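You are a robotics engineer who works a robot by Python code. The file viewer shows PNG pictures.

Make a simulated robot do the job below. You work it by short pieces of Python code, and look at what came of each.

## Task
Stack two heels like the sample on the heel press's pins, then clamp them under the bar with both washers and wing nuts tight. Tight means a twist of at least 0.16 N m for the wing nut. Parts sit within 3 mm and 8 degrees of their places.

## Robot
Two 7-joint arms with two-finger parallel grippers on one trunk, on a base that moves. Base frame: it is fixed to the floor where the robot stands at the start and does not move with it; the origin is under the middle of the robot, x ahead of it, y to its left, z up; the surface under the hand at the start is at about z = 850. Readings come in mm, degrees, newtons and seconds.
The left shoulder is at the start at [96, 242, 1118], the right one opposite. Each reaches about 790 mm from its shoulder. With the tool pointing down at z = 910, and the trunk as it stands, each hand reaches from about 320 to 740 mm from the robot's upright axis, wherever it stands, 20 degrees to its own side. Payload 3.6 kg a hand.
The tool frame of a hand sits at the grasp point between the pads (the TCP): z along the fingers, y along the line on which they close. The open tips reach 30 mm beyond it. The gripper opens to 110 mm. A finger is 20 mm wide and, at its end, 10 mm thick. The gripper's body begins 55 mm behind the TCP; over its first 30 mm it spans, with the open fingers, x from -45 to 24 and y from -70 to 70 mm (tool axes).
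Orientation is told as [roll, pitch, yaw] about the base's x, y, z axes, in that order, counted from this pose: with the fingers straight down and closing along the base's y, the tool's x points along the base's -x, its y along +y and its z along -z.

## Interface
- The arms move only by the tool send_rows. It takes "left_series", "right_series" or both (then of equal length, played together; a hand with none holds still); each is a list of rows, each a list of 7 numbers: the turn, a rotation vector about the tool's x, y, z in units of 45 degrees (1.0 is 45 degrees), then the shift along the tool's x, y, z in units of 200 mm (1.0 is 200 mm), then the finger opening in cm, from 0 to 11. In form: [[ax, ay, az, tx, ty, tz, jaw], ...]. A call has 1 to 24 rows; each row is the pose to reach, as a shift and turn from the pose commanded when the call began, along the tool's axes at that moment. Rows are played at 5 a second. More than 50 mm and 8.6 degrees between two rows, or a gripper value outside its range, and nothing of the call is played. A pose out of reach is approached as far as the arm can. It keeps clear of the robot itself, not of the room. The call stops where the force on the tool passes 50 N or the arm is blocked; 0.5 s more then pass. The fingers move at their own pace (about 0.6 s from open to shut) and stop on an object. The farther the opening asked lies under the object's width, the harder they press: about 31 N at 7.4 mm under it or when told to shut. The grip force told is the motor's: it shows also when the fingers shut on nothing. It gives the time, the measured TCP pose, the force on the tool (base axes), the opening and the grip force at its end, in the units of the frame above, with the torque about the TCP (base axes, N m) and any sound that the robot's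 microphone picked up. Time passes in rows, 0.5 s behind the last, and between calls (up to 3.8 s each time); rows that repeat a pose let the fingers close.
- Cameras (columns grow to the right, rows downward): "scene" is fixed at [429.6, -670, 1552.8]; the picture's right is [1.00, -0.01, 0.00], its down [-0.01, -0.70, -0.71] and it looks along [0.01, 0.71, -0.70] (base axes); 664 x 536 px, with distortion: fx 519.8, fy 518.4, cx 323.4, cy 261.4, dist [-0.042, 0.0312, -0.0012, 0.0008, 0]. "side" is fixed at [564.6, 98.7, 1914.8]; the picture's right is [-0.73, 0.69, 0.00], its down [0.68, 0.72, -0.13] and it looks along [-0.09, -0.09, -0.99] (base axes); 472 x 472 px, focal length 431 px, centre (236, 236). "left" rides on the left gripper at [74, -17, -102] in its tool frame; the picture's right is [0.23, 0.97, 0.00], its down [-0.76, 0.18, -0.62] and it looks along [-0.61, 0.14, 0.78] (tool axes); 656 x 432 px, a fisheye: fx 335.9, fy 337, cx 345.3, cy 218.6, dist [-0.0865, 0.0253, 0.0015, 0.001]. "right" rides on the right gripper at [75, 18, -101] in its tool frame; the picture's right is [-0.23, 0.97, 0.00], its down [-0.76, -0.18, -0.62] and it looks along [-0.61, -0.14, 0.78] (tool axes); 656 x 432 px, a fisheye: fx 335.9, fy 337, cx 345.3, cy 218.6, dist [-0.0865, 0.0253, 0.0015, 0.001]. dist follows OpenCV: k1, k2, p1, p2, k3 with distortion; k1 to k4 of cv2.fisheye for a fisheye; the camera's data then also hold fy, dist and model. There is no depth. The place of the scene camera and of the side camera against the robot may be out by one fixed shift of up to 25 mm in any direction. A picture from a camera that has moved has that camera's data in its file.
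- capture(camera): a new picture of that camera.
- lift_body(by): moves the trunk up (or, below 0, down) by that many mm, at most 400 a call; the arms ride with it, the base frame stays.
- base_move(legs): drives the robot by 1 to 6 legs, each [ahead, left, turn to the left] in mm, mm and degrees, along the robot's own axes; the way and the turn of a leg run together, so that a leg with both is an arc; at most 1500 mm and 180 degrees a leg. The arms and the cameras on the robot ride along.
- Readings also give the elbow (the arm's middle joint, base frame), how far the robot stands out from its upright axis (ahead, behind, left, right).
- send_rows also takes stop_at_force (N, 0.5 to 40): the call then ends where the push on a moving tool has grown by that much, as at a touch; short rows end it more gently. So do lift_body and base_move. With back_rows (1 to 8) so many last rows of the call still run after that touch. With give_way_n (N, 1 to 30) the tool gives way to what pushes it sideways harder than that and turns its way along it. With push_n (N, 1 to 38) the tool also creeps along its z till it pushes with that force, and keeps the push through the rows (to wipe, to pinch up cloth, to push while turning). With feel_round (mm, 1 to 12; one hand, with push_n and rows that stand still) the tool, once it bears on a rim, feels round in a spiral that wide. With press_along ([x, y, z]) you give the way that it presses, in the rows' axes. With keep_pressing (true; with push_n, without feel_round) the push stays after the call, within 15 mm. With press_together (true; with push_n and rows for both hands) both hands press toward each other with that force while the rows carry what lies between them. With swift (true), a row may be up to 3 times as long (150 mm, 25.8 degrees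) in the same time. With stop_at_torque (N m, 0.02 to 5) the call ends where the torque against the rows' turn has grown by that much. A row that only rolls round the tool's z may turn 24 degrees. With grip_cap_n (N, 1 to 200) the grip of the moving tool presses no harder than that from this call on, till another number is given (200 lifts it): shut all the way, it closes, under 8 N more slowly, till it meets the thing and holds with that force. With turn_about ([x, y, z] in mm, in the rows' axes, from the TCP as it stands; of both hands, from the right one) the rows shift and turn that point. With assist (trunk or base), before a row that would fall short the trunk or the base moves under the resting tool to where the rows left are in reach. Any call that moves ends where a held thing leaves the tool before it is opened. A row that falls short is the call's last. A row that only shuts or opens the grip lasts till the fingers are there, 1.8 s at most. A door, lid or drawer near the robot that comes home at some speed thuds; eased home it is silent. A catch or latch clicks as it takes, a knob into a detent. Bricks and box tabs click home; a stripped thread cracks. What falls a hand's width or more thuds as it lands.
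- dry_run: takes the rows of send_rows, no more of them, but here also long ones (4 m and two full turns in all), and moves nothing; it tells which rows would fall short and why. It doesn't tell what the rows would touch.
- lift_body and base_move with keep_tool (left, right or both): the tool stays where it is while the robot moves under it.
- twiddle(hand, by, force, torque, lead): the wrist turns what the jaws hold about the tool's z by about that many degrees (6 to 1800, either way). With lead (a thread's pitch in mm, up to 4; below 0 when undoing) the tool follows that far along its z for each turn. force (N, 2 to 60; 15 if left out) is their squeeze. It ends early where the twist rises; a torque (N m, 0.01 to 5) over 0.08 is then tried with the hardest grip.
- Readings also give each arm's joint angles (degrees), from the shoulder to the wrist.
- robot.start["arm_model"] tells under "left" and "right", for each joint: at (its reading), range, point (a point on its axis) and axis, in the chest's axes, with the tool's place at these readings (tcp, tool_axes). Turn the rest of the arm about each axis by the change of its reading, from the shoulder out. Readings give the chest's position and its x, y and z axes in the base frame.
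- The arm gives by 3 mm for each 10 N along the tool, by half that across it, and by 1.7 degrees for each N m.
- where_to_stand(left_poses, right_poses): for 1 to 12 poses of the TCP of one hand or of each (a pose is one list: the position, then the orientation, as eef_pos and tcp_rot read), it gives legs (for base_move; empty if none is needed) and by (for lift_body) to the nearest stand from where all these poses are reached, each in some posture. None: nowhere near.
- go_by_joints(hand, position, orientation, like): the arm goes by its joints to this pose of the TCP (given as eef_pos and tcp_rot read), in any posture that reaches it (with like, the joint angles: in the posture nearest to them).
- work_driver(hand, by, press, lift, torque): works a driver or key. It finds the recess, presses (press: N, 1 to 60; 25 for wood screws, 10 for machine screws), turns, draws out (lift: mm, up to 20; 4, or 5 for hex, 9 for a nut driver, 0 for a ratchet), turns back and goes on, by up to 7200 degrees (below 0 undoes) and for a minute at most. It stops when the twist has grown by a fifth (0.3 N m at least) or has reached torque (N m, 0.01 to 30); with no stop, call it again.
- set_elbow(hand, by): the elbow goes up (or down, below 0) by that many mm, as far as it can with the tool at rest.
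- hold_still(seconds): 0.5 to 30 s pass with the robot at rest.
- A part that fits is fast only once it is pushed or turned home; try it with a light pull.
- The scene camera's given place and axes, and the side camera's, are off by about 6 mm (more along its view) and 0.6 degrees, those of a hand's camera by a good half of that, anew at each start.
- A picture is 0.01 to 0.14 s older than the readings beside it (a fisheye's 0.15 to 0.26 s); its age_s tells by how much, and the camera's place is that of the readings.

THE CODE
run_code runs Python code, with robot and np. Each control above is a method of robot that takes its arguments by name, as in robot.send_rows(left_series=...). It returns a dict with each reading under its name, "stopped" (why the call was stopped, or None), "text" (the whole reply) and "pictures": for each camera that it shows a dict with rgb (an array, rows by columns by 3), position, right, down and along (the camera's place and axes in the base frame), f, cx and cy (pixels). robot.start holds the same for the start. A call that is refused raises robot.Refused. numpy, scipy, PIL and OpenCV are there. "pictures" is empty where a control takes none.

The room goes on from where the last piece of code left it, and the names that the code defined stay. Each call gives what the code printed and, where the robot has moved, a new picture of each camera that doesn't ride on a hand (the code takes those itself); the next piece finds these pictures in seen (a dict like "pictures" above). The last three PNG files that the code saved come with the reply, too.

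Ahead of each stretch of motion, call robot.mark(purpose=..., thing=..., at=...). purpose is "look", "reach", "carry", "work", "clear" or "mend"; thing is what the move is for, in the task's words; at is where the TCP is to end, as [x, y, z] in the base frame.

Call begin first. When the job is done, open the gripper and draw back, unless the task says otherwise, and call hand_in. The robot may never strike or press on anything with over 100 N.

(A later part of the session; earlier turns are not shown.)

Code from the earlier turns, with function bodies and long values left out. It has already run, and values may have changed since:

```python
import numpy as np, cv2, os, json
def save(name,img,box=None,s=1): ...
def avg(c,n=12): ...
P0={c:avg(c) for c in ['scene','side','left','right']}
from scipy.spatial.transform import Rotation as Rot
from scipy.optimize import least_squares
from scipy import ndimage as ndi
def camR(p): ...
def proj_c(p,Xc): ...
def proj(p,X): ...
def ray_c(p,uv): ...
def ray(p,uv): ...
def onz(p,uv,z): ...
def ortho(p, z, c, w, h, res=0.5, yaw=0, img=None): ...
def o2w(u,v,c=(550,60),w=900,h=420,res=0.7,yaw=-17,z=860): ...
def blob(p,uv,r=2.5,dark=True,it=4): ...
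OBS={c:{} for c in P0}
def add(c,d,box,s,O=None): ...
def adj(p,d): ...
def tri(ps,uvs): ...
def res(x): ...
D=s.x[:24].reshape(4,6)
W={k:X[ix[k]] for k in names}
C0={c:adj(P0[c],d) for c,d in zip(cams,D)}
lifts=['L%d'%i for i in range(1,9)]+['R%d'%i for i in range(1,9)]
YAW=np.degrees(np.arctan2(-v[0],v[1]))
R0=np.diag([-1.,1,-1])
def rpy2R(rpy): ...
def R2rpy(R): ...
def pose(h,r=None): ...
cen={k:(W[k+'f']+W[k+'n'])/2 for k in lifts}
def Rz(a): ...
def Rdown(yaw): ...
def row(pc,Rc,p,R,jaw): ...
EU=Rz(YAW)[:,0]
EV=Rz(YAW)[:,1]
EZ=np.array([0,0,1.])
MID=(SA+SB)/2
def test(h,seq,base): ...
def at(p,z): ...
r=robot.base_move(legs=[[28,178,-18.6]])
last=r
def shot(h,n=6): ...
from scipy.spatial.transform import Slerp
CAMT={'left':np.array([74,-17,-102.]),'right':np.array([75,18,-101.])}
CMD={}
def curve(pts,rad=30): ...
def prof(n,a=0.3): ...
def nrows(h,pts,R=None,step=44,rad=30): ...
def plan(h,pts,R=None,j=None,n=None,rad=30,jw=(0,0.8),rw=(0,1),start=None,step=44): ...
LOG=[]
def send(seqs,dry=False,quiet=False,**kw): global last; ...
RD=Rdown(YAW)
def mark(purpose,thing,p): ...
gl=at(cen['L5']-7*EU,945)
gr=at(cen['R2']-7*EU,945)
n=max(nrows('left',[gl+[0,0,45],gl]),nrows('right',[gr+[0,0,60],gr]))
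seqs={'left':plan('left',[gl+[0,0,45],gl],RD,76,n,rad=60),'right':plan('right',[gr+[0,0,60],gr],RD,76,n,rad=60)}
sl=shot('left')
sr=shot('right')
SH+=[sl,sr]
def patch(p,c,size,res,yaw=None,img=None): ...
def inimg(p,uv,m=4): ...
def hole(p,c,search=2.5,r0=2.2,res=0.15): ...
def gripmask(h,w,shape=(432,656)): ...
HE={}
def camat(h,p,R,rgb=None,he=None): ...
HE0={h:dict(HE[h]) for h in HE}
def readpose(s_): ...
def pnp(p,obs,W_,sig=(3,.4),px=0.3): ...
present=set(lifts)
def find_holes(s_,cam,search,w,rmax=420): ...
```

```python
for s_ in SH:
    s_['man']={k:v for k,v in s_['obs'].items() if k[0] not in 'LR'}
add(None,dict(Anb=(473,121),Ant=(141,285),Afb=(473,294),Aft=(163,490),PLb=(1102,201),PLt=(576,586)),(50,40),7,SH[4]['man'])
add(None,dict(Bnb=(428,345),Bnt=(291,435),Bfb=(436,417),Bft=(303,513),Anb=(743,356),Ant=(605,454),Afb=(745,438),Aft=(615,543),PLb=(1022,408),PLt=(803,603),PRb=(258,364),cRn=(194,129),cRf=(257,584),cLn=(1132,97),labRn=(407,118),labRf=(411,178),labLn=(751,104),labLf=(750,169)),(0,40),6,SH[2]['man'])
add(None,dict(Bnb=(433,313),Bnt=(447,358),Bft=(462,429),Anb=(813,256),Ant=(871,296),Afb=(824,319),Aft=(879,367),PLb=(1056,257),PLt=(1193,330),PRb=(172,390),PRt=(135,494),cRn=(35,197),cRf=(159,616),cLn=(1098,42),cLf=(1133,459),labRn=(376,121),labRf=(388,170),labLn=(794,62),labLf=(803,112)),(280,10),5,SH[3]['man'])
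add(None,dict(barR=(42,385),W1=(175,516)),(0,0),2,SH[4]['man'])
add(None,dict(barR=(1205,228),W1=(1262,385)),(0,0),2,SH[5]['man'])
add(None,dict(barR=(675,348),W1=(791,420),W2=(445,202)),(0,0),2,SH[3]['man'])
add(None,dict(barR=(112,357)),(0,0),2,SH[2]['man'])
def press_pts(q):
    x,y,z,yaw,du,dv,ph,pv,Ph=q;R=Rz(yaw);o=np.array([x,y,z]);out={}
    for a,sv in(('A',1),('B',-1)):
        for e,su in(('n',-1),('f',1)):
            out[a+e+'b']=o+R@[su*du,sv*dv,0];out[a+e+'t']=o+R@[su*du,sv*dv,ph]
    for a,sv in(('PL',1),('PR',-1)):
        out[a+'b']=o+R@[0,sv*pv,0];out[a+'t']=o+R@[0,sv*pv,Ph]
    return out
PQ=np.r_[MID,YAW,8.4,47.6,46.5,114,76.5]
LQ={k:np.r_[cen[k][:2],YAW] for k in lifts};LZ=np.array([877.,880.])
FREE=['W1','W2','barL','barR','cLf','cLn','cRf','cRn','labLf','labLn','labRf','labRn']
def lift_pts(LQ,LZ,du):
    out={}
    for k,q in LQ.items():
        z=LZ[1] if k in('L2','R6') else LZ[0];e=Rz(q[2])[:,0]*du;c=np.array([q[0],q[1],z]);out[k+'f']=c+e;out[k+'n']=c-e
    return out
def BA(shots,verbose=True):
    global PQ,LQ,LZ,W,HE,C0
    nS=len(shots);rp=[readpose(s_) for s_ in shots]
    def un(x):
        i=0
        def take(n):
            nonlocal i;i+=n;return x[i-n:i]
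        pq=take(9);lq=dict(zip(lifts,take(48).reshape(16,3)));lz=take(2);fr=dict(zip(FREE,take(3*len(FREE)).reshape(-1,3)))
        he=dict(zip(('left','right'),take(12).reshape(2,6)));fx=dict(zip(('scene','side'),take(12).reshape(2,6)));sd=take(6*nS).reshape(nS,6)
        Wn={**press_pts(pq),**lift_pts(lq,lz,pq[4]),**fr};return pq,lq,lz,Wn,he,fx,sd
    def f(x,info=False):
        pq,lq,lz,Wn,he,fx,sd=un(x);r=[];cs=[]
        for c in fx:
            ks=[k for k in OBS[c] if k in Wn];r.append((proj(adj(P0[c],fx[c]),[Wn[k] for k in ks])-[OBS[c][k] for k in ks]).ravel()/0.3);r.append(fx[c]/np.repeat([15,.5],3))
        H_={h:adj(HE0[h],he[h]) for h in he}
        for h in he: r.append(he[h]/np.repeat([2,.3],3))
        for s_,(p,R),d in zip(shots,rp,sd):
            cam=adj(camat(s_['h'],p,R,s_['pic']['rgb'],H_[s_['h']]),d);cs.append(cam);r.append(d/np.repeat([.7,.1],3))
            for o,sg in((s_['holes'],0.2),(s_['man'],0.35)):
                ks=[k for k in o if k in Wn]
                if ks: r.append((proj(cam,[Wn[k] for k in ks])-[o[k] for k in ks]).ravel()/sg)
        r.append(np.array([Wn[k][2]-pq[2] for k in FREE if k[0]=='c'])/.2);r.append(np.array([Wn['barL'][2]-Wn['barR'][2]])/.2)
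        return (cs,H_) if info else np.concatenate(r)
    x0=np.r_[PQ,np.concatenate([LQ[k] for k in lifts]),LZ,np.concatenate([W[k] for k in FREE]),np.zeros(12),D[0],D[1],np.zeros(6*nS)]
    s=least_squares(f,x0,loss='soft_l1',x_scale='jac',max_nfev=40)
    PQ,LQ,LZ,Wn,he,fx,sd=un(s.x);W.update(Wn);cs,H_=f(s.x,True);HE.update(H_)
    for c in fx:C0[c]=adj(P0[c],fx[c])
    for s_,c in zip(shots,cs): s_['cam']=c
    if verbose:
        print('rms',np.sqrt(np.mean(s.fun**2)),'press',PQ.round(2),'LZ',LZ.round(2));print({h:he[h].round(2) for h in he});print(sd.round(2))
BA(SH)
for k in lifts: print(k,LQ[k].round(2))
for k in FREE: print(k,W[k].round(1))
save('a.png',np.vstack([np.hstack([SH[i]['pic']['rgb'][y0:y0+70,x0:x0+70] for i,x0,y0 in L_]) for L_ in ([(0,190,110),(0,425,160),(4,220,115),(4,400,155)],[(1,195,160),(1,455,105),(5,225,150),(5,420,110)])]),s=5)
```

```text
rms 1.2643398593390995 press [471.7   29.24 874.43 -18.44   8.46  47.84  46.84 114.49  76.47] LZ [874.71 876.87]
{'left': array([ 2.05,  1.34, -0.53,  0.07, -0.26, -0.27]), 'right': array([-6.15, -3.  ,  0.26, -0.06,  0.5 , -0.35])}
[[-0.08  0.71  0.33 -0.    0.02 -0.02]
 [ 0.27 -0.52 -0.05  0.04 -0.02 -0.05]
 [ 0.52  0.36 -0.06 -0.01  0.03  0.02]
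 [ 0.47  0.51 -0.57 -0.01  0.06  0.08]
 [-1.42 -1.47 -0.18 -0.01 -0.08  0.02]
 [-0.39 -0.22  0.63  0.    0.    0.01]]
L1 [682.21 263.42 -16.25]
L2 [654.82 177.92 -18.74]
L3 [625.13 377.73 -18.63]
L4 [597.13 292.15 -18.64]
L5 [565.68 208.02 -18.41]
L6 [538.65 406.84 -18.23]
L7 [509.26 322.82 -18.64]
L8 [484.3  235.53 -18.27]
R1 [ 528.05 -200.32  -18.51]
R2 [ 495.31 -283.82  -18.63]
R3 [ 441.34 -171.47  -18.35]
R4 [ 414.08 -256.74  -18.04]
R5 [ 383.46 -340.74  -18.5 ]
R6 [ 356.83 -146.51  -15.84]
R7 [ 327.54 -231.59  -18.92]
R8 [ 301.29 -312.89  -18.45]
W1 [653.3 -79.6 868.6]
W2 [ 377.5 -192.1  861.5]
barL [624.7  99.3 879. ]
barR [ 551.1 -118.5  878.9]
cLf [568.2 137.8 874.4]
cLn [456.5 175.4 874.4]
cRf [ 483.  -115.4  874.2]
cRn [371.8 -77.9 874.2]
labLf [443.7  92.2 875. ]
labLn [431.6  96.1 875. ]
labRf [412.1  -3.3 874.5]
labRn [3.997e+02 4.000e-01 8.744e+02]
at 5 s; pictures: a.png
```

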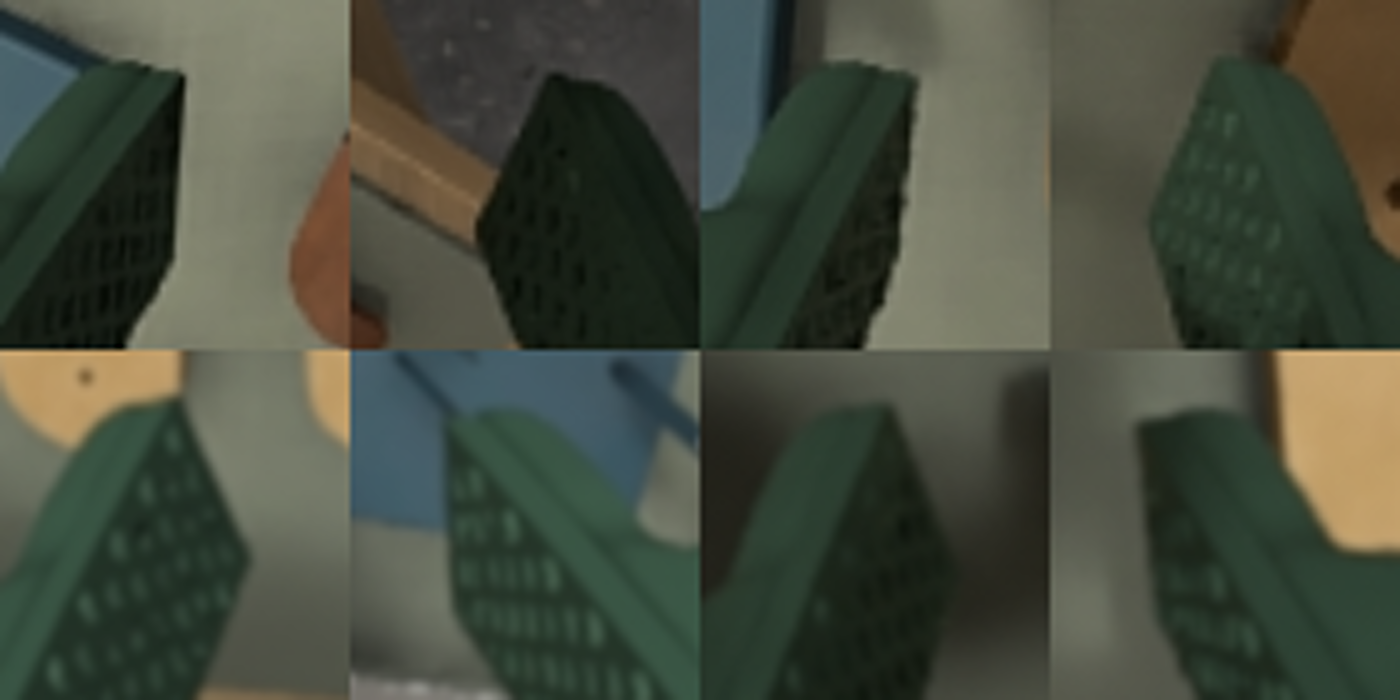

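```python
FT={'left':[],'right':[]}
for h,w,sy,box,nr,fr in [('left',110,-1,(190,110),(186,75),(174,260)),('left',110,1,(425,160),(201,72),(126,228)),('left',76,-1,(220,115),(218,78),(197,265)),('left',76,1,(400,155),(166,57),(100,228)),
  ('right',110.2,-1,(195,160),(180,49),(251,208)),('right',110.2,1,(455,105),(96,65),(102,258)),('right',76,-1,(225,150),(190,53),(253,218)),('right',76,1,(420,110),(87,75),(107,270))]:
    for sx,uv in((1,nr),(-1,fr)): FT[h].append((sx,sy,w,np.array(box)+(np.array(uv)+.5)/5-.5))
for h in FT:
    def f(x): return np.concatenate([proj(HE[h],[x[0]+sx*x[3],x[1]+sy*(w/2+x[4]),x[2]])[0]-uv for sx,sy,w,uv in FT[h]])
    s=least_squares(f,[0,0,30,10,0]);print(h,s.x.round(2),s.fun.round(1))
    def f(x): return np.concatenate([proj(HE[h],[x[0]+sx*x[3],x[1]+sy*(w/2),x[2]])[0]-uv for sx,sy,w,uv in FT[h]])
    s=least_squares(f,[0,0,30,10]);print(h,s.x.round(2),s.fun.round(1))
    def f(x): return np.concatenate([proj(adj(HE[h],x[:6]),[sx*x[6],sy*(w/2),30])[0]-uv for sx,sy,w,uv in FT[h]])
    s=least_squares(f,[0,0,0,0,0,0,10]);print(h,s.x.round(2),s.fun.round(1))
for s_ in SH[4:]:
    c=s_['cam'];h=s_['h'];R=camR(c).T@camR(HE[h]);p=c['position']-R@HE[h]['position'];print(h,p.round(2),R2rpy(R).round(2),s_['cmd']['p'].round(2))
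```

```text
left [ 3.89  1.45 27.45  9.61  0.75] [ 0.1 -0.4  0.1 -0.3 -0.1  0.8 -0.3  1.1  0.2 -0.3 -0.2 -0.3  0.5  0.3
 -0.5 -0.8]
left [ 5.01  1.18 25.44  9.46] [-0.2 -0.5 -0.1 -0.3  0.1  0.9 -0.1  1.1  0.5 -0.3  0.1 -0.2  0.2  0.2
 -0.8 -0.9]
left [-7.83 -0.25  2.85  0.19  1.3   0.36  9.37] [-0.2  0.  -0.1  0.2  0.   0.3  0.4  0.8  0.4  0.   0.1  0.1 -0.  -0.3
 -0.5 -1.1]
right [ 0.22  2.71 30.13  9.58  1.4 ] [-0.7 -1.1 -0.3 -0.4 -0.3  1.9  0.2  0.8 -0.2 -0.5  0.7  0.7  0.2 -0.1
  0.  -1.2]
right [ 2.19  3.06 26.37  9.31] [-1.1 -1.  -0.7 -0.3  0.1  1.8  0.6  0.7  0.4 -0.7  1.3  0.5 -0.4 -0.
 -0.5 -1.1]
right [-4.26 -0.6   3.04  0.7   0.82  0.61  9.23] [-0.8 -0.4 -0.4 -0.  -0.   1.3  1.   0.3  0.2 -0.2  1.3  0.8 -0.9 -0.4
 -0.5 -1.3]
left [557.5  209.34 945.81] [ -0.13   0.15 -18.97] [558.07 208.5  945.  ]
right [ 485.7  -279.94  944.76] [  0.05   0.17 -18.74] [ 485.59 -280.95  945.  ]
at 5 s; pictures: none, as the robot has not moved
```

```python
FP=np.array([9.6,1.0]);HD={'left':np.zeros(6),'right':np.zeros(6)}
def BA(shots,verbose=True):
    global PQ,LQ,LZ,W,HE,C0,FP,HD,D
    nS=len(shots);rp=[readpose(s_) for s_ in shots]
    def un(x):
        i=0
        def take(n):
            nonlocal i;i+=n;return x[i-n:i]
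        pq=take(9);lq=dict(zip(lifts,take(48).reshape(16,3)));lz=take(2);fr=dict(zip(FREE,take(3*len(FREE)).reshape(-1,3)))
        he=dict(zip(('left','right'),take(12).reshape(2,6)));fx=dict(zip(('scene','side'),take(12).reshape(2,6)));sd=take(6*nS).reshape(nS,6);fp=take(2)
        Wn={**press_pts(pq),**lift_pts(lq,lz,pq[4]),**fr};return pq,lq,lz,Wn,he,fx,sd,fp
    def f(x,info=False):
        pq,lq,lz,Wn,he,fx,sd,fp=un(x);r=[];cs=[]
        for c in fx:
            ks=[k for k in OBS[c] if k in Wn];r.append((proj(adj(P0[c],fx[c]),[Wn[k] for k in ks])-[OBS[c][k] for k in ks]).ravel()/0.3);r.append(fx[c]/np.repeat([15,.5],3))
        H_={h:adj(HE0[h],he[h]) for h in he}
        for h in he:
            r.append(he[h]/np.repeat([3,.4],3))
            r.append((proj(H_[h],[[sx*fp[0],sy*(w/2+fp[1]),30] for sx,sy,w,uv in FT[h]])-[q[3] for q in FT[h]]).ravel()/0.6)
        for s_,(p,R),d in zip(shots,rp,sd):
            cam=adj(camat(s_['h'],p,R,s_['pic']['rgb'],H_[s_['h']]),d);cs.append(cam);r.append(d/np.repeat([.7,.1],3))
            for o,sg in((s_['holes'],0.2),(s_['man'],0.35)):
                ks=[k for k in o if k in Wn]
                if ks: r.append((proj(cam,[Wn[k] for k in ks])-[o[k] for k in ks]).ravel()/sg)
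        r.append(np.array([Wn[k][2]-pq[2] for k in FREE if k[0]=='c'])/.2);r.append(np.array([Wn['barL'][2]-Wn['barR'][2]])/.2)
        return (cs,H_) if info else np.concatenate(r)
    x0=np.r_[PQ,np.concatenate([LQ[k] for k in lifts]),LZ,np.concatenate([W[k] for k in FREE]),HD['left'],HD['right'],D[0],D[1],np.concatenate([s_.get('sd',np.zeros(6)) for s_ in shots]),FP]
    s=least_squares(f,x0,loss='soft_l1',x_scale='jac',max_nfev=40)
    PQ,LQ,LZ,Wn,he,fx,sd,FP=un(s.x);W.update(Wn);cs,H_=f(s.x,True);HE.update(H_);HD=he;D=np.array([fx['scene'],fx['side']])
    for c in fx:C0[c]=adj(P0[c],fx[c])
    for s_,c,d in zip(shots,cs,sd): s_['cam']=c;s_['sd']=d
    if verbose:
        print('rms',np.sqrt(np.mean(s.fun**2)),'press',PQ.round(2),'LZ',LZ.round(2),'fp',FP.round(2));print({h:he[h].round(2) for h in he});print(sd.round(2))
        for h in FT: print(h,(proj(HE[h],[[sx*FP[0],sy*(w/2+FP[1]),30] for sx,sy,w,uv in FT[h]])-[q[3] for q in FT[h]]).ravel().round(1))
BA(SH)
def toolpose(c,h):
    R=camR(c).T@camR(HE[h]);return c['position']-R@HE[h]['position'],R
for s_ in SH[4:]:
    p,R=toolpose(s_['cam'],s_['h']);print(s_['h'],p.round(2),R2rpy(R).round(2),s_['cmd']['p'].round(2))
print(LQ['L5'],LQ['R2'],W['W2'])
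def vview(cam,c,ex,w,h,res):
    # upright plane through c, along ex
    nu=int(w/res);nv=int(h/res);U,V=np.meshgrid((np.arange(nu)-nu//2)*res,(np.arange(nv)-nv//2)*res)
    X=np.array(c)+U[...,None]*np.array(ex)-V[...,None]*EZ
    uv=proj(cam,X.reshape(-1,3)).reshape(nv,nu,2).astype(np.float32);im=cv2.remap(cam['rgb'],uv[...,0],uv[...,1],cv2.INTER_CUBIC)
    im=(255*(im/255.)**0.7).astype(np.uint8)
    for z in range(-int(h/2),int(h/2)+1):
        y=int(round(nv//2-z/res))
        if 0<=y<nv: im[y,:(30 if z%5==0 else 12)]=(255,0,0);im[y,-(30 if z%5==0 else 12):]=(255,0,0)
    return im
def lc(k): return (W[k+'f']+W[k+'n'])/2
def lu(k): return Rz(LQ[k][2])[:,0]
def lv(k): return Rz(LQ[k][2])[:,1]
save('a.png',np.vstack([np.hstack([vview(SH[4]['cam'],lc(k)-22.5*lu(k),-lv(k),70,30,0.1) for k in ks]) for ks in (('L5','L2'),('L1','L4'))]+[np.hstack([vview(SH[0]['cam'],lc('L5')-22.5*lu('L5'),-EV,70,30,.1),vview(C0['scene'],lc('L5')-30.2*lv('L5'),EU,70,30,.1)]),np.hstack([vview(SH[0]['cam'],(W['cRn']+W['cLn'])/2,-EV,70,30,.1),vview(C0['scene'],(W['cRn']+W['cRf'])/2,EU,70,30,.1)])]))
```

```text
rms 1.2518257368266852 press [472.85  26.59 873.53 -18.71   8.47  47.89  46.85 114.6   76.5 ] LZ [873.84 875.99] fp [9.59 1.24]
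{'left': array([-0.92,  0.16,  0.49,  0.1 , -0.28,  0.02]), 'right': array([-6.69, -5.41,  0.66, -0.06,  0.5 , -0.08])}
[[-0.62  0.51  0.52 -0.01  0.04 -0.04]
 [ 0.36 -0.28 -0.19  0.05 -0.02 -0.05]
 [ 0.64  0.33  0.01 -0.02  0.02  0.03]
 [ 1.61  0.8  -0.74 -0.01  0.04  0.08]
 [-1.78 -1.87  0.02  0.   -0.09  0.03]
 [-0.34 -0.39  0.31 -0.   -0.    0.  ]]
left [ 0.2  0.3  0.4 -0.1 -0.3  0.4 -0.2  0.3 -0.1  0.1 -0.2 -0.3  0.5  0.
 -0.1 -1.4]
right [-0.8 -0.6 -0.1  0.1 -0.3  1.3  0.3  0.4 -0.2 -0.2  1.   1.1  0.  -0.5
  0.1 -1.4]
left [557.14 208.96 946.01] [ -0.12   0.15 -18.96] [558.07 208.5  945.  ]
right [ 485.75 -280.13  944.44] [  0.04   0.17 -18.74] [ 485.59 -280.95  945.  ]
[567.76005533 205.03428923 -18.69811225] [ 494.94462091 -286.84344309  -18.90748636] [ 377.51075665 -194.47421487  860.61483716]
at 5 s; pictures: a.png
```

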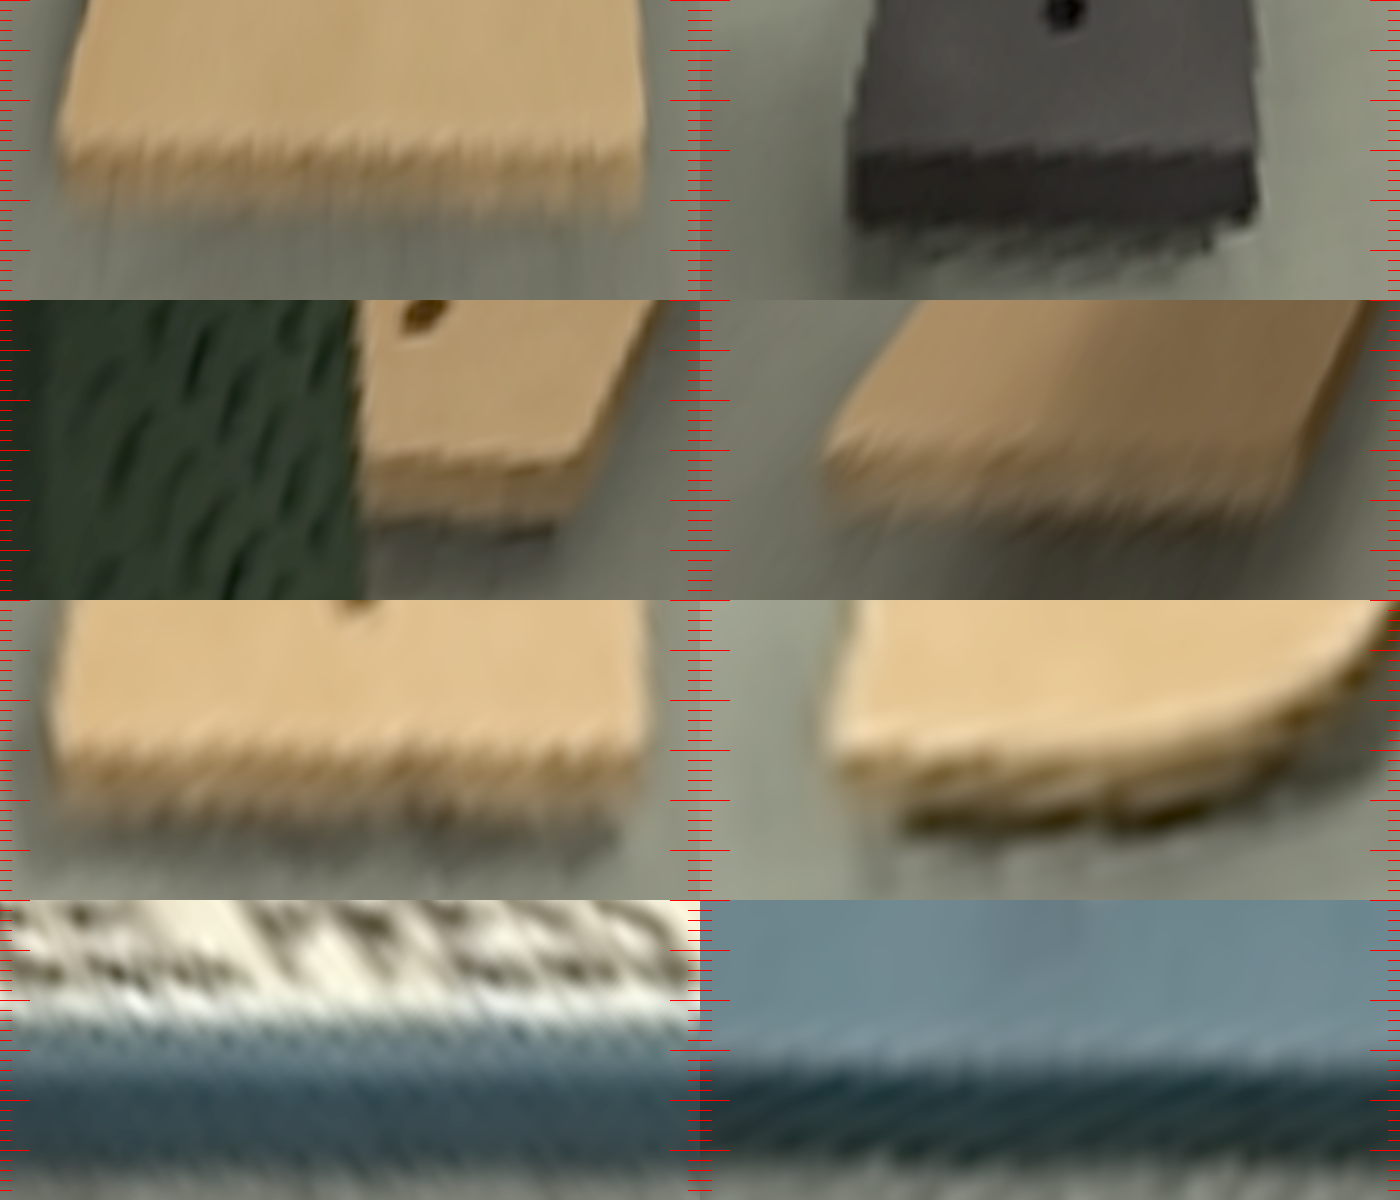

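```python
WID=dict(L5=60.4,R2=60.4,L6=57.3,L7=57.3,R5=54.2,R7=54.2,L3=51.1,R3=51.1,L1=48.1,L4=48.1,L8=45,R4=45,R1=42.2,R8=42.2,L2=41,R6=41)
TH={k:(7.8 if k in('L2','R6') else 5.8) for k in lifts}
def rel(h,est,des):
    c=CMD[h];return c['p']+(des[0]-est[0]),des[1]@est[1].T@c['R']
def grasp_pose(k):
    p=lc(k)-7*lu(k);p[2]=p[2]-TH[k]-0.3+30;return p,Rdown(LQ[k][2])
def do_grasp(h,k,est,name):
    p,R=rel(h,est,grasp_pose(k))
    mark('reach',name,p)
    seq=plan(h,[p+[0,0,18],p],R,WID[k]+9,n=4,rw=(0,.6))
    seq+=[dict(seq[-1],j=WID[k]-8)]*2
    return send({h:seq})
def locate(h,n=6,search=5,rmax=400):
    s_=shot(h,n);s_['w']=last[h+'_width'];s_['man']={};s_['cmd']=dict(CMD[h])
    cam=camat(h,*readpose(s_),s_['pic']['rgb'])
    o,info=find_holes(s_,cam,search,s_['w'],rmax)
    if o:
        cam,d,e=pnp(cam,o,W,(1.5,.12),0.6)
        o,info=find_holes(s_,cam,1.2,s_['w'],rmax)
        cam,d,e=pnp(camat(h,*readpose(s_),s_['pic']['rgb']),o,W,(1.5,.12),0.25)
        print('loc',d.round(2),' '.join('%s(%.1f)'%(k,np.linalg.norm(e[k])) for k in e))
    s_['cam']=cam;s_['holes']=o;s_['est']=toolpose(cam,h)
    print('est',s_['est'][0].round(2),R2rpy(s_['est'][1]).round(2),'est-cmd',(s_['est'][0]-CMD[h]['p']).round(2))
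    return s_
do_grasp('left','L5',toolpose(SH[4]['cam'],'left'),'largest tan lift')
present.discard('L5')
sg=locate('left')
save('a.png',sg['pic']['rgb'],s=2)
```

```text
t 7.0 stopped: None [('left_mean force', [-0.39, 0.1, 0.56]), ('right_mean force', [0.09, -0.06, 0.01]), ("left joints allow a turn about the tool's z of", [300.0, -90.0])]
  left [562.0, 206.8, 898.3] [0.0, 0.0, -18.7] cmd [562.1 206.8 896.7] F [0.2, 0.4, -0.2] w 59.0 g 27.7
loc [-0.52 -1.14 -0.13  0.07 -0.06 -0.  ] L3f(0.2) L3n(0.1) L4f(0.2) L4n(0.1) L7f(0.1) L7n(0.1) L8f(0.2)
est [561.48 205.93 897.96] [  0.18   0.03 -18.68] est-cmd [-0.58 -0.89  1.23]
at 7 s; pictures: scene, side, a.png
```

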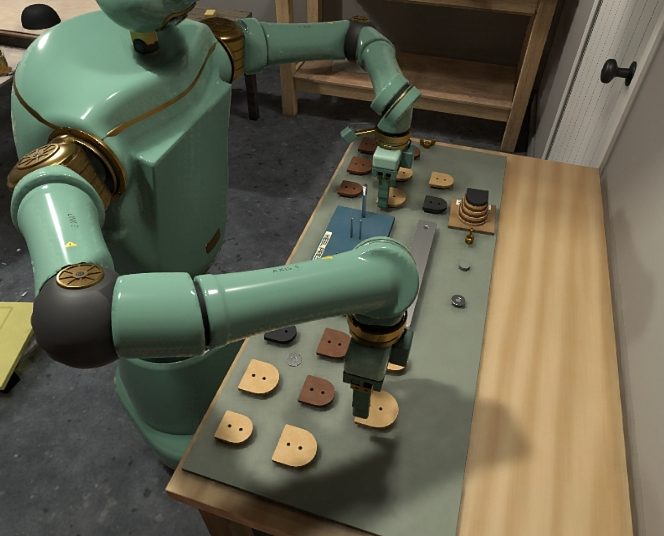

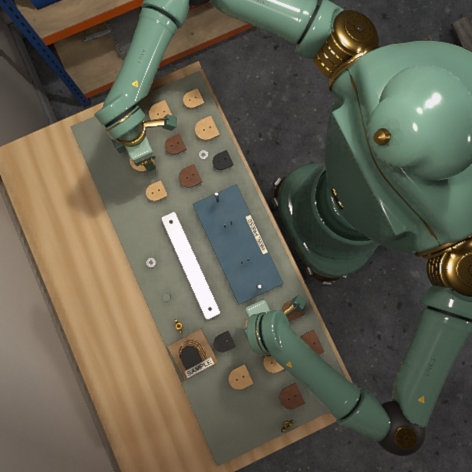

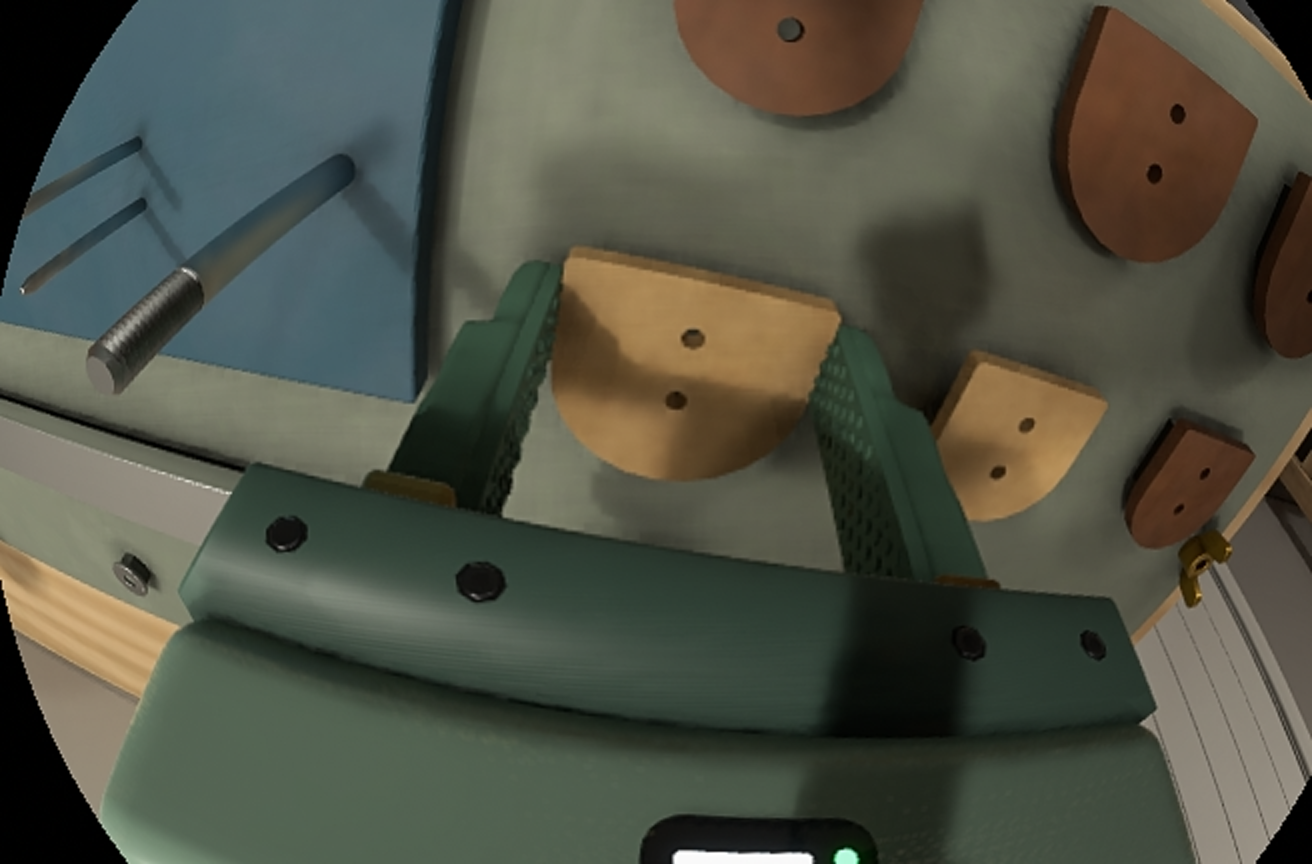

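```python
HELD={}
def inhand(s_,k):
    h=s_['h'];p,R=s_['est'];out=[]
    for e in 'nf':
        uv,i=hole(s_['cam'],W[k+e],3,2.35);out.append(R.T@(i['X']-p));print(' hole',e,out[-1].round(2),round(i['r'],2),round(i['e'],2),end='')
    HELD[h]=dict(k=k,n=out[0],f=out[1]);d=out[1]-out[0];print(' len',np.linalg.norm(d).round(2),'ang',np.degrees(np.arctan2(d[1],-d[0])).round(2))
def recheck(s_):
    h=s_['h'];cam=camat(h,np.zeros(3),R0,s_['pic']['rgb']);H_=HELD[h];dd=[]
    for e in 'nf':
        uv,i=hole(cam,R0@H_[e],1.5,2.35);q=R0.T@i['X'];dd.append(q-H_[e]);
    print(' held shift',np.round(dd,2).tolist());return dd
def station(a): return (W[a+'nb']+W[a+'fb'])/2
def place_pose(h,a,zb):
    """tool pose with the held lift's holes over the pins and its underside at zb"""
    H_=HELD[h];d=H_['f']-H_['n'];ang=np.degrees(np.arctan2(d[1],-d[0]))
    R=Rdown(PQ[3]-0.5*ang);m=(H_['f']+H_['n'])/2
    return at(station(a),zb+TH[H_['k']])-R@m,R
TIP=lambda: PQ[2]+PQ[6]
def do_carry(h,a,est,name,clear=None,hover=10):
    p,R=rel(h,est,place_pose(h,a,TIP()+hover));c=CMD[h]['p']
    zt=PQ[2]+PQ[8]+30+14 if clear is None else clear
    seq=plan(h,[at(c,zt+4),at(p,zt+4),p],R,rad=32)
    t=send({h:seq},dry=True)
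    if 'every row' not in t: print(t);raise Exception(t)
    mark('carry',name,p)
    return send({h:seq})
inhand(sg,'L5')
add(None,dict(PLb=(339,171),PLt=(101,375),Anb=(136,145),Afb=(140,206),Aft=(23,290)),(0,0),2,sg['man']);SH.append(sg)
print({k:(proj(sg['cam'],W[k])[0]-v).round(1) for k,v in sg['man'].items()})
p,R=rel('left',sg['est'],place_pose('left','A',TIP()+10));c=CMD['left']['p'];zt=PQ[2]+PQ[8]+30+14
o,_=curve([c,at(c,zt+4),at(p,zt+4),p],32)
print(np.c_[(o-station('A'))@EU,(o-station('A'))@EV,o[:,2]-30].round(0)[::2])
```

```text
hole n [ 1.34 -0.2  24.12] 2.5 0.05 hole f [-15.54  -0.31  24.11] 2.49 0.05 len 16.88 ang -0.38
{'PLb': array([-0.1,  3.4]), 'PLt': array([3.6, 2.5]), 'Anb': array([ 0.5, -1.6]), 'Afb': array([ 1. , -1.9]), 'Aft': array([-0.6, -0.4])}
[[ 26. 151. 867.]
 [ 26. 151. 942.]
 [ 26. 149. 951.]
 [ 25. 145. 959.]
 [ 24. 139. 964.]
 [ 22. 131. 967.]
 [ 19. 120. 968.]
 [ -1.  27. 968.]
 [ -3.  18. 966.]
 [ -5.  11. 962.]
 [ -6.   5. 955.]
 [ -7.   2. 947.]
 [ -7.   1. 937.]]
at 7 s; pictures: none, as the robot has not moved
```

```python
import inspect
def press_pts(q):
    x,y,z,yaw,du,dv,ph,pv,Ph,pu=q;R=Rz(yaw);o=np.array([x,y,z]);out={}
    for a,sv in(('A',1),('B',-1)):
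        for e,su in(('n',-1),('f',1)):
            out[a+e+'b']=o+R@[su*du,sv*dv,0];out[a+e+'t']=o+R@[su*du,sv*dv,ph]
    for a,sv in(('PL',1),('PR',-1)):
        out[a+'b']=o+R@[pu,sv*pv,0];out[a+'t']=o+R@[pu,sv*pv,Ph]
    return out
PQ=np.r_[PQ[:9],-2.7]
def BA(shots,verbose=True):
    global PQ,LQ,LZ,W,HE,C0,FP,HD,D
    nS=len(shots);rp=[readpose(s_) for s_ in shots]
    def un(x):
        i=0
        def take(n):
            nonlocal i;i+=n;return x[i-n:i]
        pq=take(10);lq=dict(zip(lifts,take(48).reshape(16,3)));lz=take(2);fr=dict(zip(FREE,take(3*len(FREE)).reshape(-1,3)))
        he=dict(zip(('left','right'),take(12).reshape(2,6)));fx=dict(zip(('scene','side'),take(12).reshape(2,6)));sd=take(6*nS).reshape(nS,6);fp=take(2)
        Wn={**press_pts(pq),**lift_pts(lq,lz,pq[4]),**fr};return pq,lq,lz,Wn,he,fx,sd,fp
    def f(x,info=False):
        pq,lq,lz,Wn,he,fx,sd,fp=un(x);r=[];cs=[]
        for c in fx:
            ks=[k for k in OBS[c] if k in Wn];r.append((proj(adj(P0[c],fx[c]),[Wn[k] for k in ks])-[OBS[c][k] for k in ks]).ravel()/0.3);r.append(fx[c]/np.repeat([15,.5],3))
        H_={h:adj(HE0[h],he[h]) for h in he}
        for h in he:
            r.append(he[h]/np.repeat([3,.4],3))
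            r.append((proj(H_[h],[[sx*fp[0],sy*(w/2+fp[1]),30] for sx,sy,w,uv in FT[h]])-[q[3] for q in FT[h]]).ravel()/0.6)
        for s_,(p,R),d in zip(shots,rp,sd):
            cam=adj(camat(s_['h'],p,R,s_['pic']['rgb'],H_[s_['h']]),d);cs.append(cam);r.append(d/np.repeat([.7,.1],3))
            for o,sg in((s_['holes'],0.2),(s_['man'],0.35)):
                ks=[k for k in o if k in Wn]
                if ks: r.append((proj(cam,[Wn[k] for k in ks])-[o[k] for k in ks]).ravel()/sg)
        r.append(np.array([Wn[k][2]-pq[2] for k in FREE if k[0]=='c'])/.2);r.append(np.array([Wn['barL'][2]-Wn['barR'][2]])/.2)
        return (cs,H_) if info else np.concatenate(r)
    x0=np.r_[PQ,np.concatenate([LQ[k] for k in lifts]),LZ,np.concatenate([W[k] for k in FREE]),HD['left'],HD['right'],D[0],D[1],np.concatenate([s_.get('sd',np.zeros(6)) for s_ in shots]),FP]
    s=least_squares(f,x0,loss='soft_l1',x_scale='jac',max_nfev=40)
    PQ,LQ,LZ,Wn,he,fx,sd,FP=un(s.x);W.update(Wn);cs,H_=f(s.x,True);HE.update(H_);HD=he;D=np.array([fx['scene'],fx['side']])
    for c in fx:C0[c]=adj(P0[c],fx[c])
    for s_,c,d in zip(shots,cs,sd): s_['cam']=c;s_['sd']=d;s_['est']=toolpose(c,s_['h'])
    if verbose:
        print('rms',np.sqrt(np.mean(s.fun**2)),'press',PQ.round(2),'LZ',LZ.round(2),'fp',FP.round(2));print({h:he[h].round(2) for h in he});print(sd.round(2))
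        for i,s_ in enumerate(shots):
            e={k:np.linalg.norm(proj(s_['cam'],W[k])[0]-v) for k,v in {**s_['holes'],**s_['man']}.items() if k in W}
            print(i,'med %.2f'%np.median(list(e.values())),{k:round(float(v),1) for k,v in e.items() if v>0.6})
BA(SH)
inhand(sg,'L5');print(sg['est'][0],R2rpy(sg['est'][1]))
```

```text
rms 0.7279824417514381 press [473.63  26.64 873.4  -18.84   8.47  47.85  46.42 114.71  77.52  -2.56] LZ [873.85 876.02] fp [9.6  1.26]
{'left': array([-0.7 , -0.09,  0.69,  0.02, -0.39, -0.01]), 'right': array([-6.45, -5.29,  0.69, -0.03,  0.41, -0.06])}
[[-0.67  0.81  0.34 -0.07  0.04 -0.05]
 [ 0.22 -0.   -0.07  0.05 -0.03 -0.04]
 [ 0.63  0.53  0.08 -0.03  0.04  0.04]
 [ 1.63  1.09 -0.62  0.01  0.05  0.09]
 [-1.4  -1.58  0.01 -0.01 -0.09  0.05]
 [-0.06 -0.45  0.41 -0.01 -0.01 -0.  ]
 [-0.11 -0.85 -0.19  0.1  -0.03 -0.04]]
0 med 0.21 {'PRt': 0.7}
1 med 0.23 {'Ant': 0.8, 'labRn': 0.6, 'labLn': 0.7}
2 med 0.13 {'cLn': 0.8, 'barR': 0.8}
3 med 0.16 {'PLt': 1.1, 'labRf': 0.8}
4 med 0.15 {'PLb': 0.6, 'W1': 1.2}
5 med 0.06 {}
6 med 0.12 {'Afb': 0.9, 'Aft': 0.9}
 hole n [ 1.42 -0.26 24.  ] 2.5 0.05 hole f [-15.45  -0.36  23.98] 2.49 0.06 len 16.87 ang -0.34
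[561.82872509 206.22210856 897.85805621] [  0.20094303   0.06541847 -18.72206265]
at 7 s; pictures: none, as the robot has not moved
```

```python
do_carry('left','A',sg['est'],'largest tan lift')
sh=locate('left');recheck(sh)
def overlay(s_,keys=None,s=2):
    im=cv2.resize(s_['pic']['rgb'],None,fx=s,fy=s,interpolation=cv2.INTER_CUBIC)
    for k in keys or [k for k in W if k[0] in 'ABPclb']:
        uv=proj(s_['cam'],W[k])[0];cv2.circle(im,tuple(np.round((uv*s+(s-1)/2)*16).astype(int).tolist()),24,(255,0,0),-1,cv2.LINE_AA,4)
    return im
save('a.png',overlay(sh))
```

```text
t 9.3 stopped: None [("left joints allow a turn about the tool's z of", [330.0, -100.0])]
  left [483.4, 74.3, 960.2] [0.0, 0.0, -18.7] cmd [482.8  75.1 958.5] F [0.5, -0.1, 0.1] w 59.0 g 27.6
loc [-0.87 -0.92  0.1  -0.01  0.14  0.  ] L4f(0.3) L4n(0.0) L7f(0.1) L7n(0.1) L8f(0.1) L8n(0.1) R1f(0.2) R1n(0.1) R3n(0.6)
est [482.35  73.68 959.66] [  0.07   0.18 -18.68] est-cmd [-0.41 -1.39  1.16]
 held shift [[-0.06, -0.0, 0.0], [-0.18, 0.07, 0.0]]
at 9 s; pictures: scene, side, a.png
```

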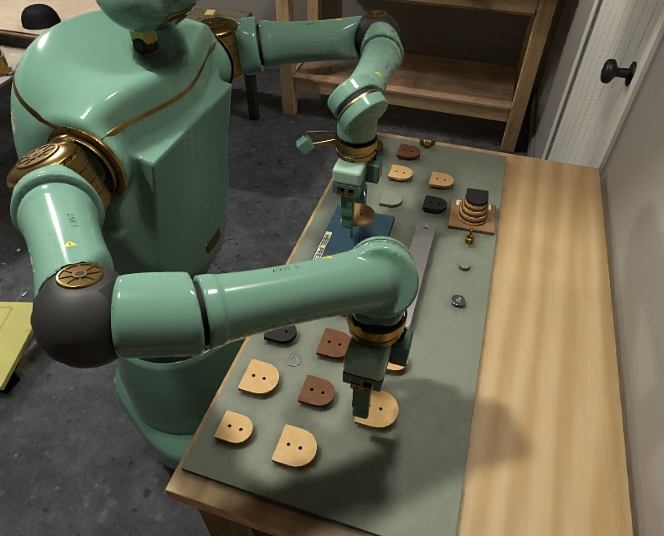

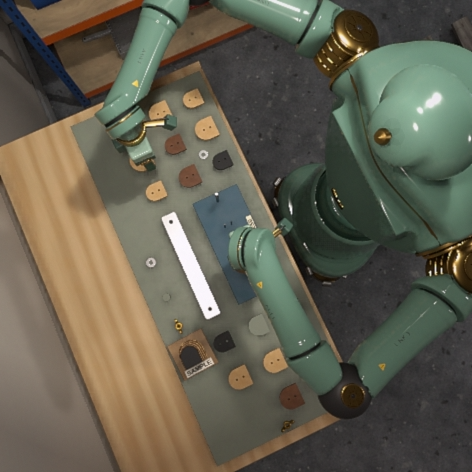

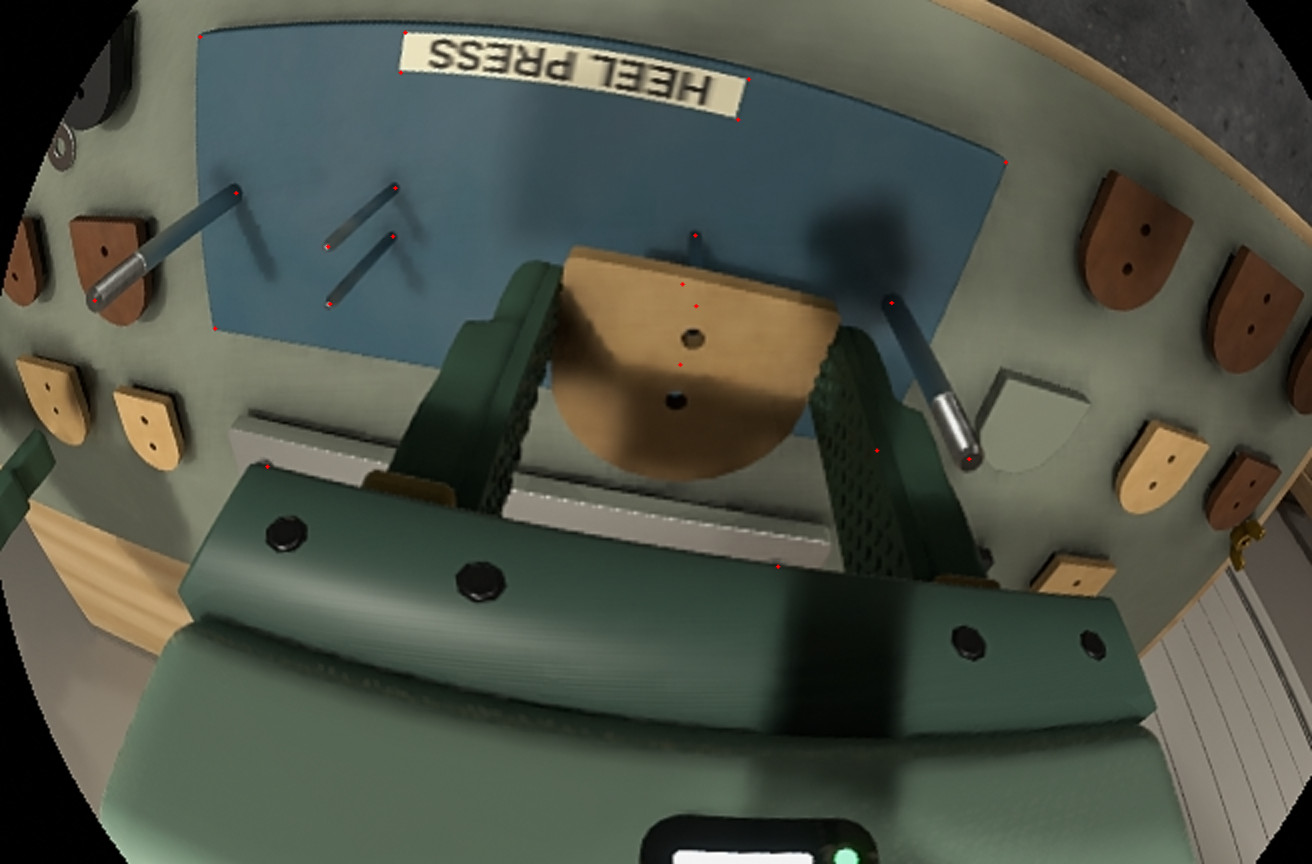

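```python
def edge_off(cam,c,t,nrm,l0,l1,search):
    """offset along nrm of an edge that runs from c along t"""
    ss=np.arange(l0,l1,0.4);oo=np.arange(-search-1,search+1.01,0.1)
    X=c+ss[:,None,None]*t+oo[None,:,None]*nrm
    uv=proj(cam,X.reshape(-1,3))
    if not inimg(cam,uv,2).all(): return None
    uv=uv.reshape(len(ss),len(oo),2).astype(np.float32)
    pr=cv2.remap(cam['rgb'].astype(np.float32),uv[...,0],uv[...,1],cv2.INTER_CUBIC).mean(0)
    g=np.linalg.norm(ndi.gaussian_filter1d(pr,2.5,axis=0,order=1),axis=1)
    i=10+np.argmax(g[10:-10]);m=(np.abs(oo-oo[i])<1.2);w=np.clip(g-0.6*g[i],0,None)*m
    if g[i]<0.5: return None
    return (w*oo).sum()/w.sum()
CORN={'labLn':(1,-1,11,14),'labLf':(-1,-1,11,14),'labRn':(1,1,11,14),'labRf':(-1,1,11,14),'cRf':(-1,1,14,14),'cLf':(-1,-1,14,14)}
def find_corners(s_,cam,search):
    m=gripmask(s_['h'],s_['w']);out={};eu=Rz(PQ[3])[:,0];ev=Rz(PQ[3])[:,1]
    if s_['h'] in HELD:
        uv=proj(HE[s_['h']],[[x,y,z] for x in(17,-42) for y in(-32,32) for z in(22,31)]);cv2.fillConvexPoly(m,cv2.convexHull(np.round(uv).astype(np.int32)),1)
    for k,(su,sv,lu_,lv_) in CORN.items():
        c=W[k];uv=proj(cam,[c,c+su*eu*lu_,c+sv*ev*lv_])
        if not inimg(cam,uv,5).all() or m[uv[:,1].astype(int),uv[:,0].astype(int)].any() or np.linalg.norm(c-cam['position'])>330: continue
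        a=edge_off(cam,c,su*eu,ev,2,lu_,search);b=edge_off(cam,c,sv*ev,eu,1.5,7 if k[0]=='l' else lv_,search)
        if a is None or b is None: continue
        out[k]=proj(cam,c+a*ev+b*eu)[0]
    return out
def locate(h,n=6,search=4,rmax=400,s_=None):
    if s_ is None:
        s_=shot(h,n);s_['w']=last[h+'_width'];s_['man']={};s_['cmd']=dict(CMD[h])
    cam0=cam=camat(h,*readpose(s_),s_['pic']['rgb'])
    o,info=find_holes(s_,cam,search,s_['w'],rmax);o.update(find_corners(s_,cam,3))
    if o:
        cam,d,e=pnp(cam,o,W,(1.5,.12),0.6)
        o,info=find_holes(s_,cam,1.2,s_['w'],rmax);o.update(find_corners(s_,cam,1.5))
        cam,d,e=pnp(cam0,o,W,(1.5,.12),0.25)
        print('loc',d.round(2),' '.join('%s(%.1f)'%(k,np.linalg.norm(e[k])) for k in e))
    s_['cam']=cam;s_['holes']=o;s_['est']=toolpose(cam,h)
    print('est',s_['est'][0].round(2),R2rpy(s_['est'][1]).round(2),'est-cmd',(s_['est'][0]-s_['cmd']['p']).round(2))
    return s_
for s_ in SH[:4]:
    o=find_corners({**s_,'h':s_['h']},s_['cam'],1.5)
    for k in o: s_['man'].pop(k,None)
    s_['holes'].update(o)
sh=locate('left',s_=sh)
save('a.png',sh['pic']['rgb'],(30,70,230,170),7)
save('b.png',sh['pic']['rgb'],(320,100,510,250),7)
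```

```text
loc [-0.69 -0.16  0.   -0.08  0.16 -0.04] L4f(0.2) L4n(0.1) L7f(0.1) L7n(0.1) L8f(0.3) L8n(0.3) R1f(0.2) R1n(0.1) R3n(0.8) labLn(0.5) labLf(1.0) labRn(0.4) labRf(1.2) cRf(0.9)
est [482.49  74.27 959.54] [ -0.     0.17 -18.73] est-cmd [-0.28 -0.8   1.05]
at 9 s; pictures: a.png, b.png
```

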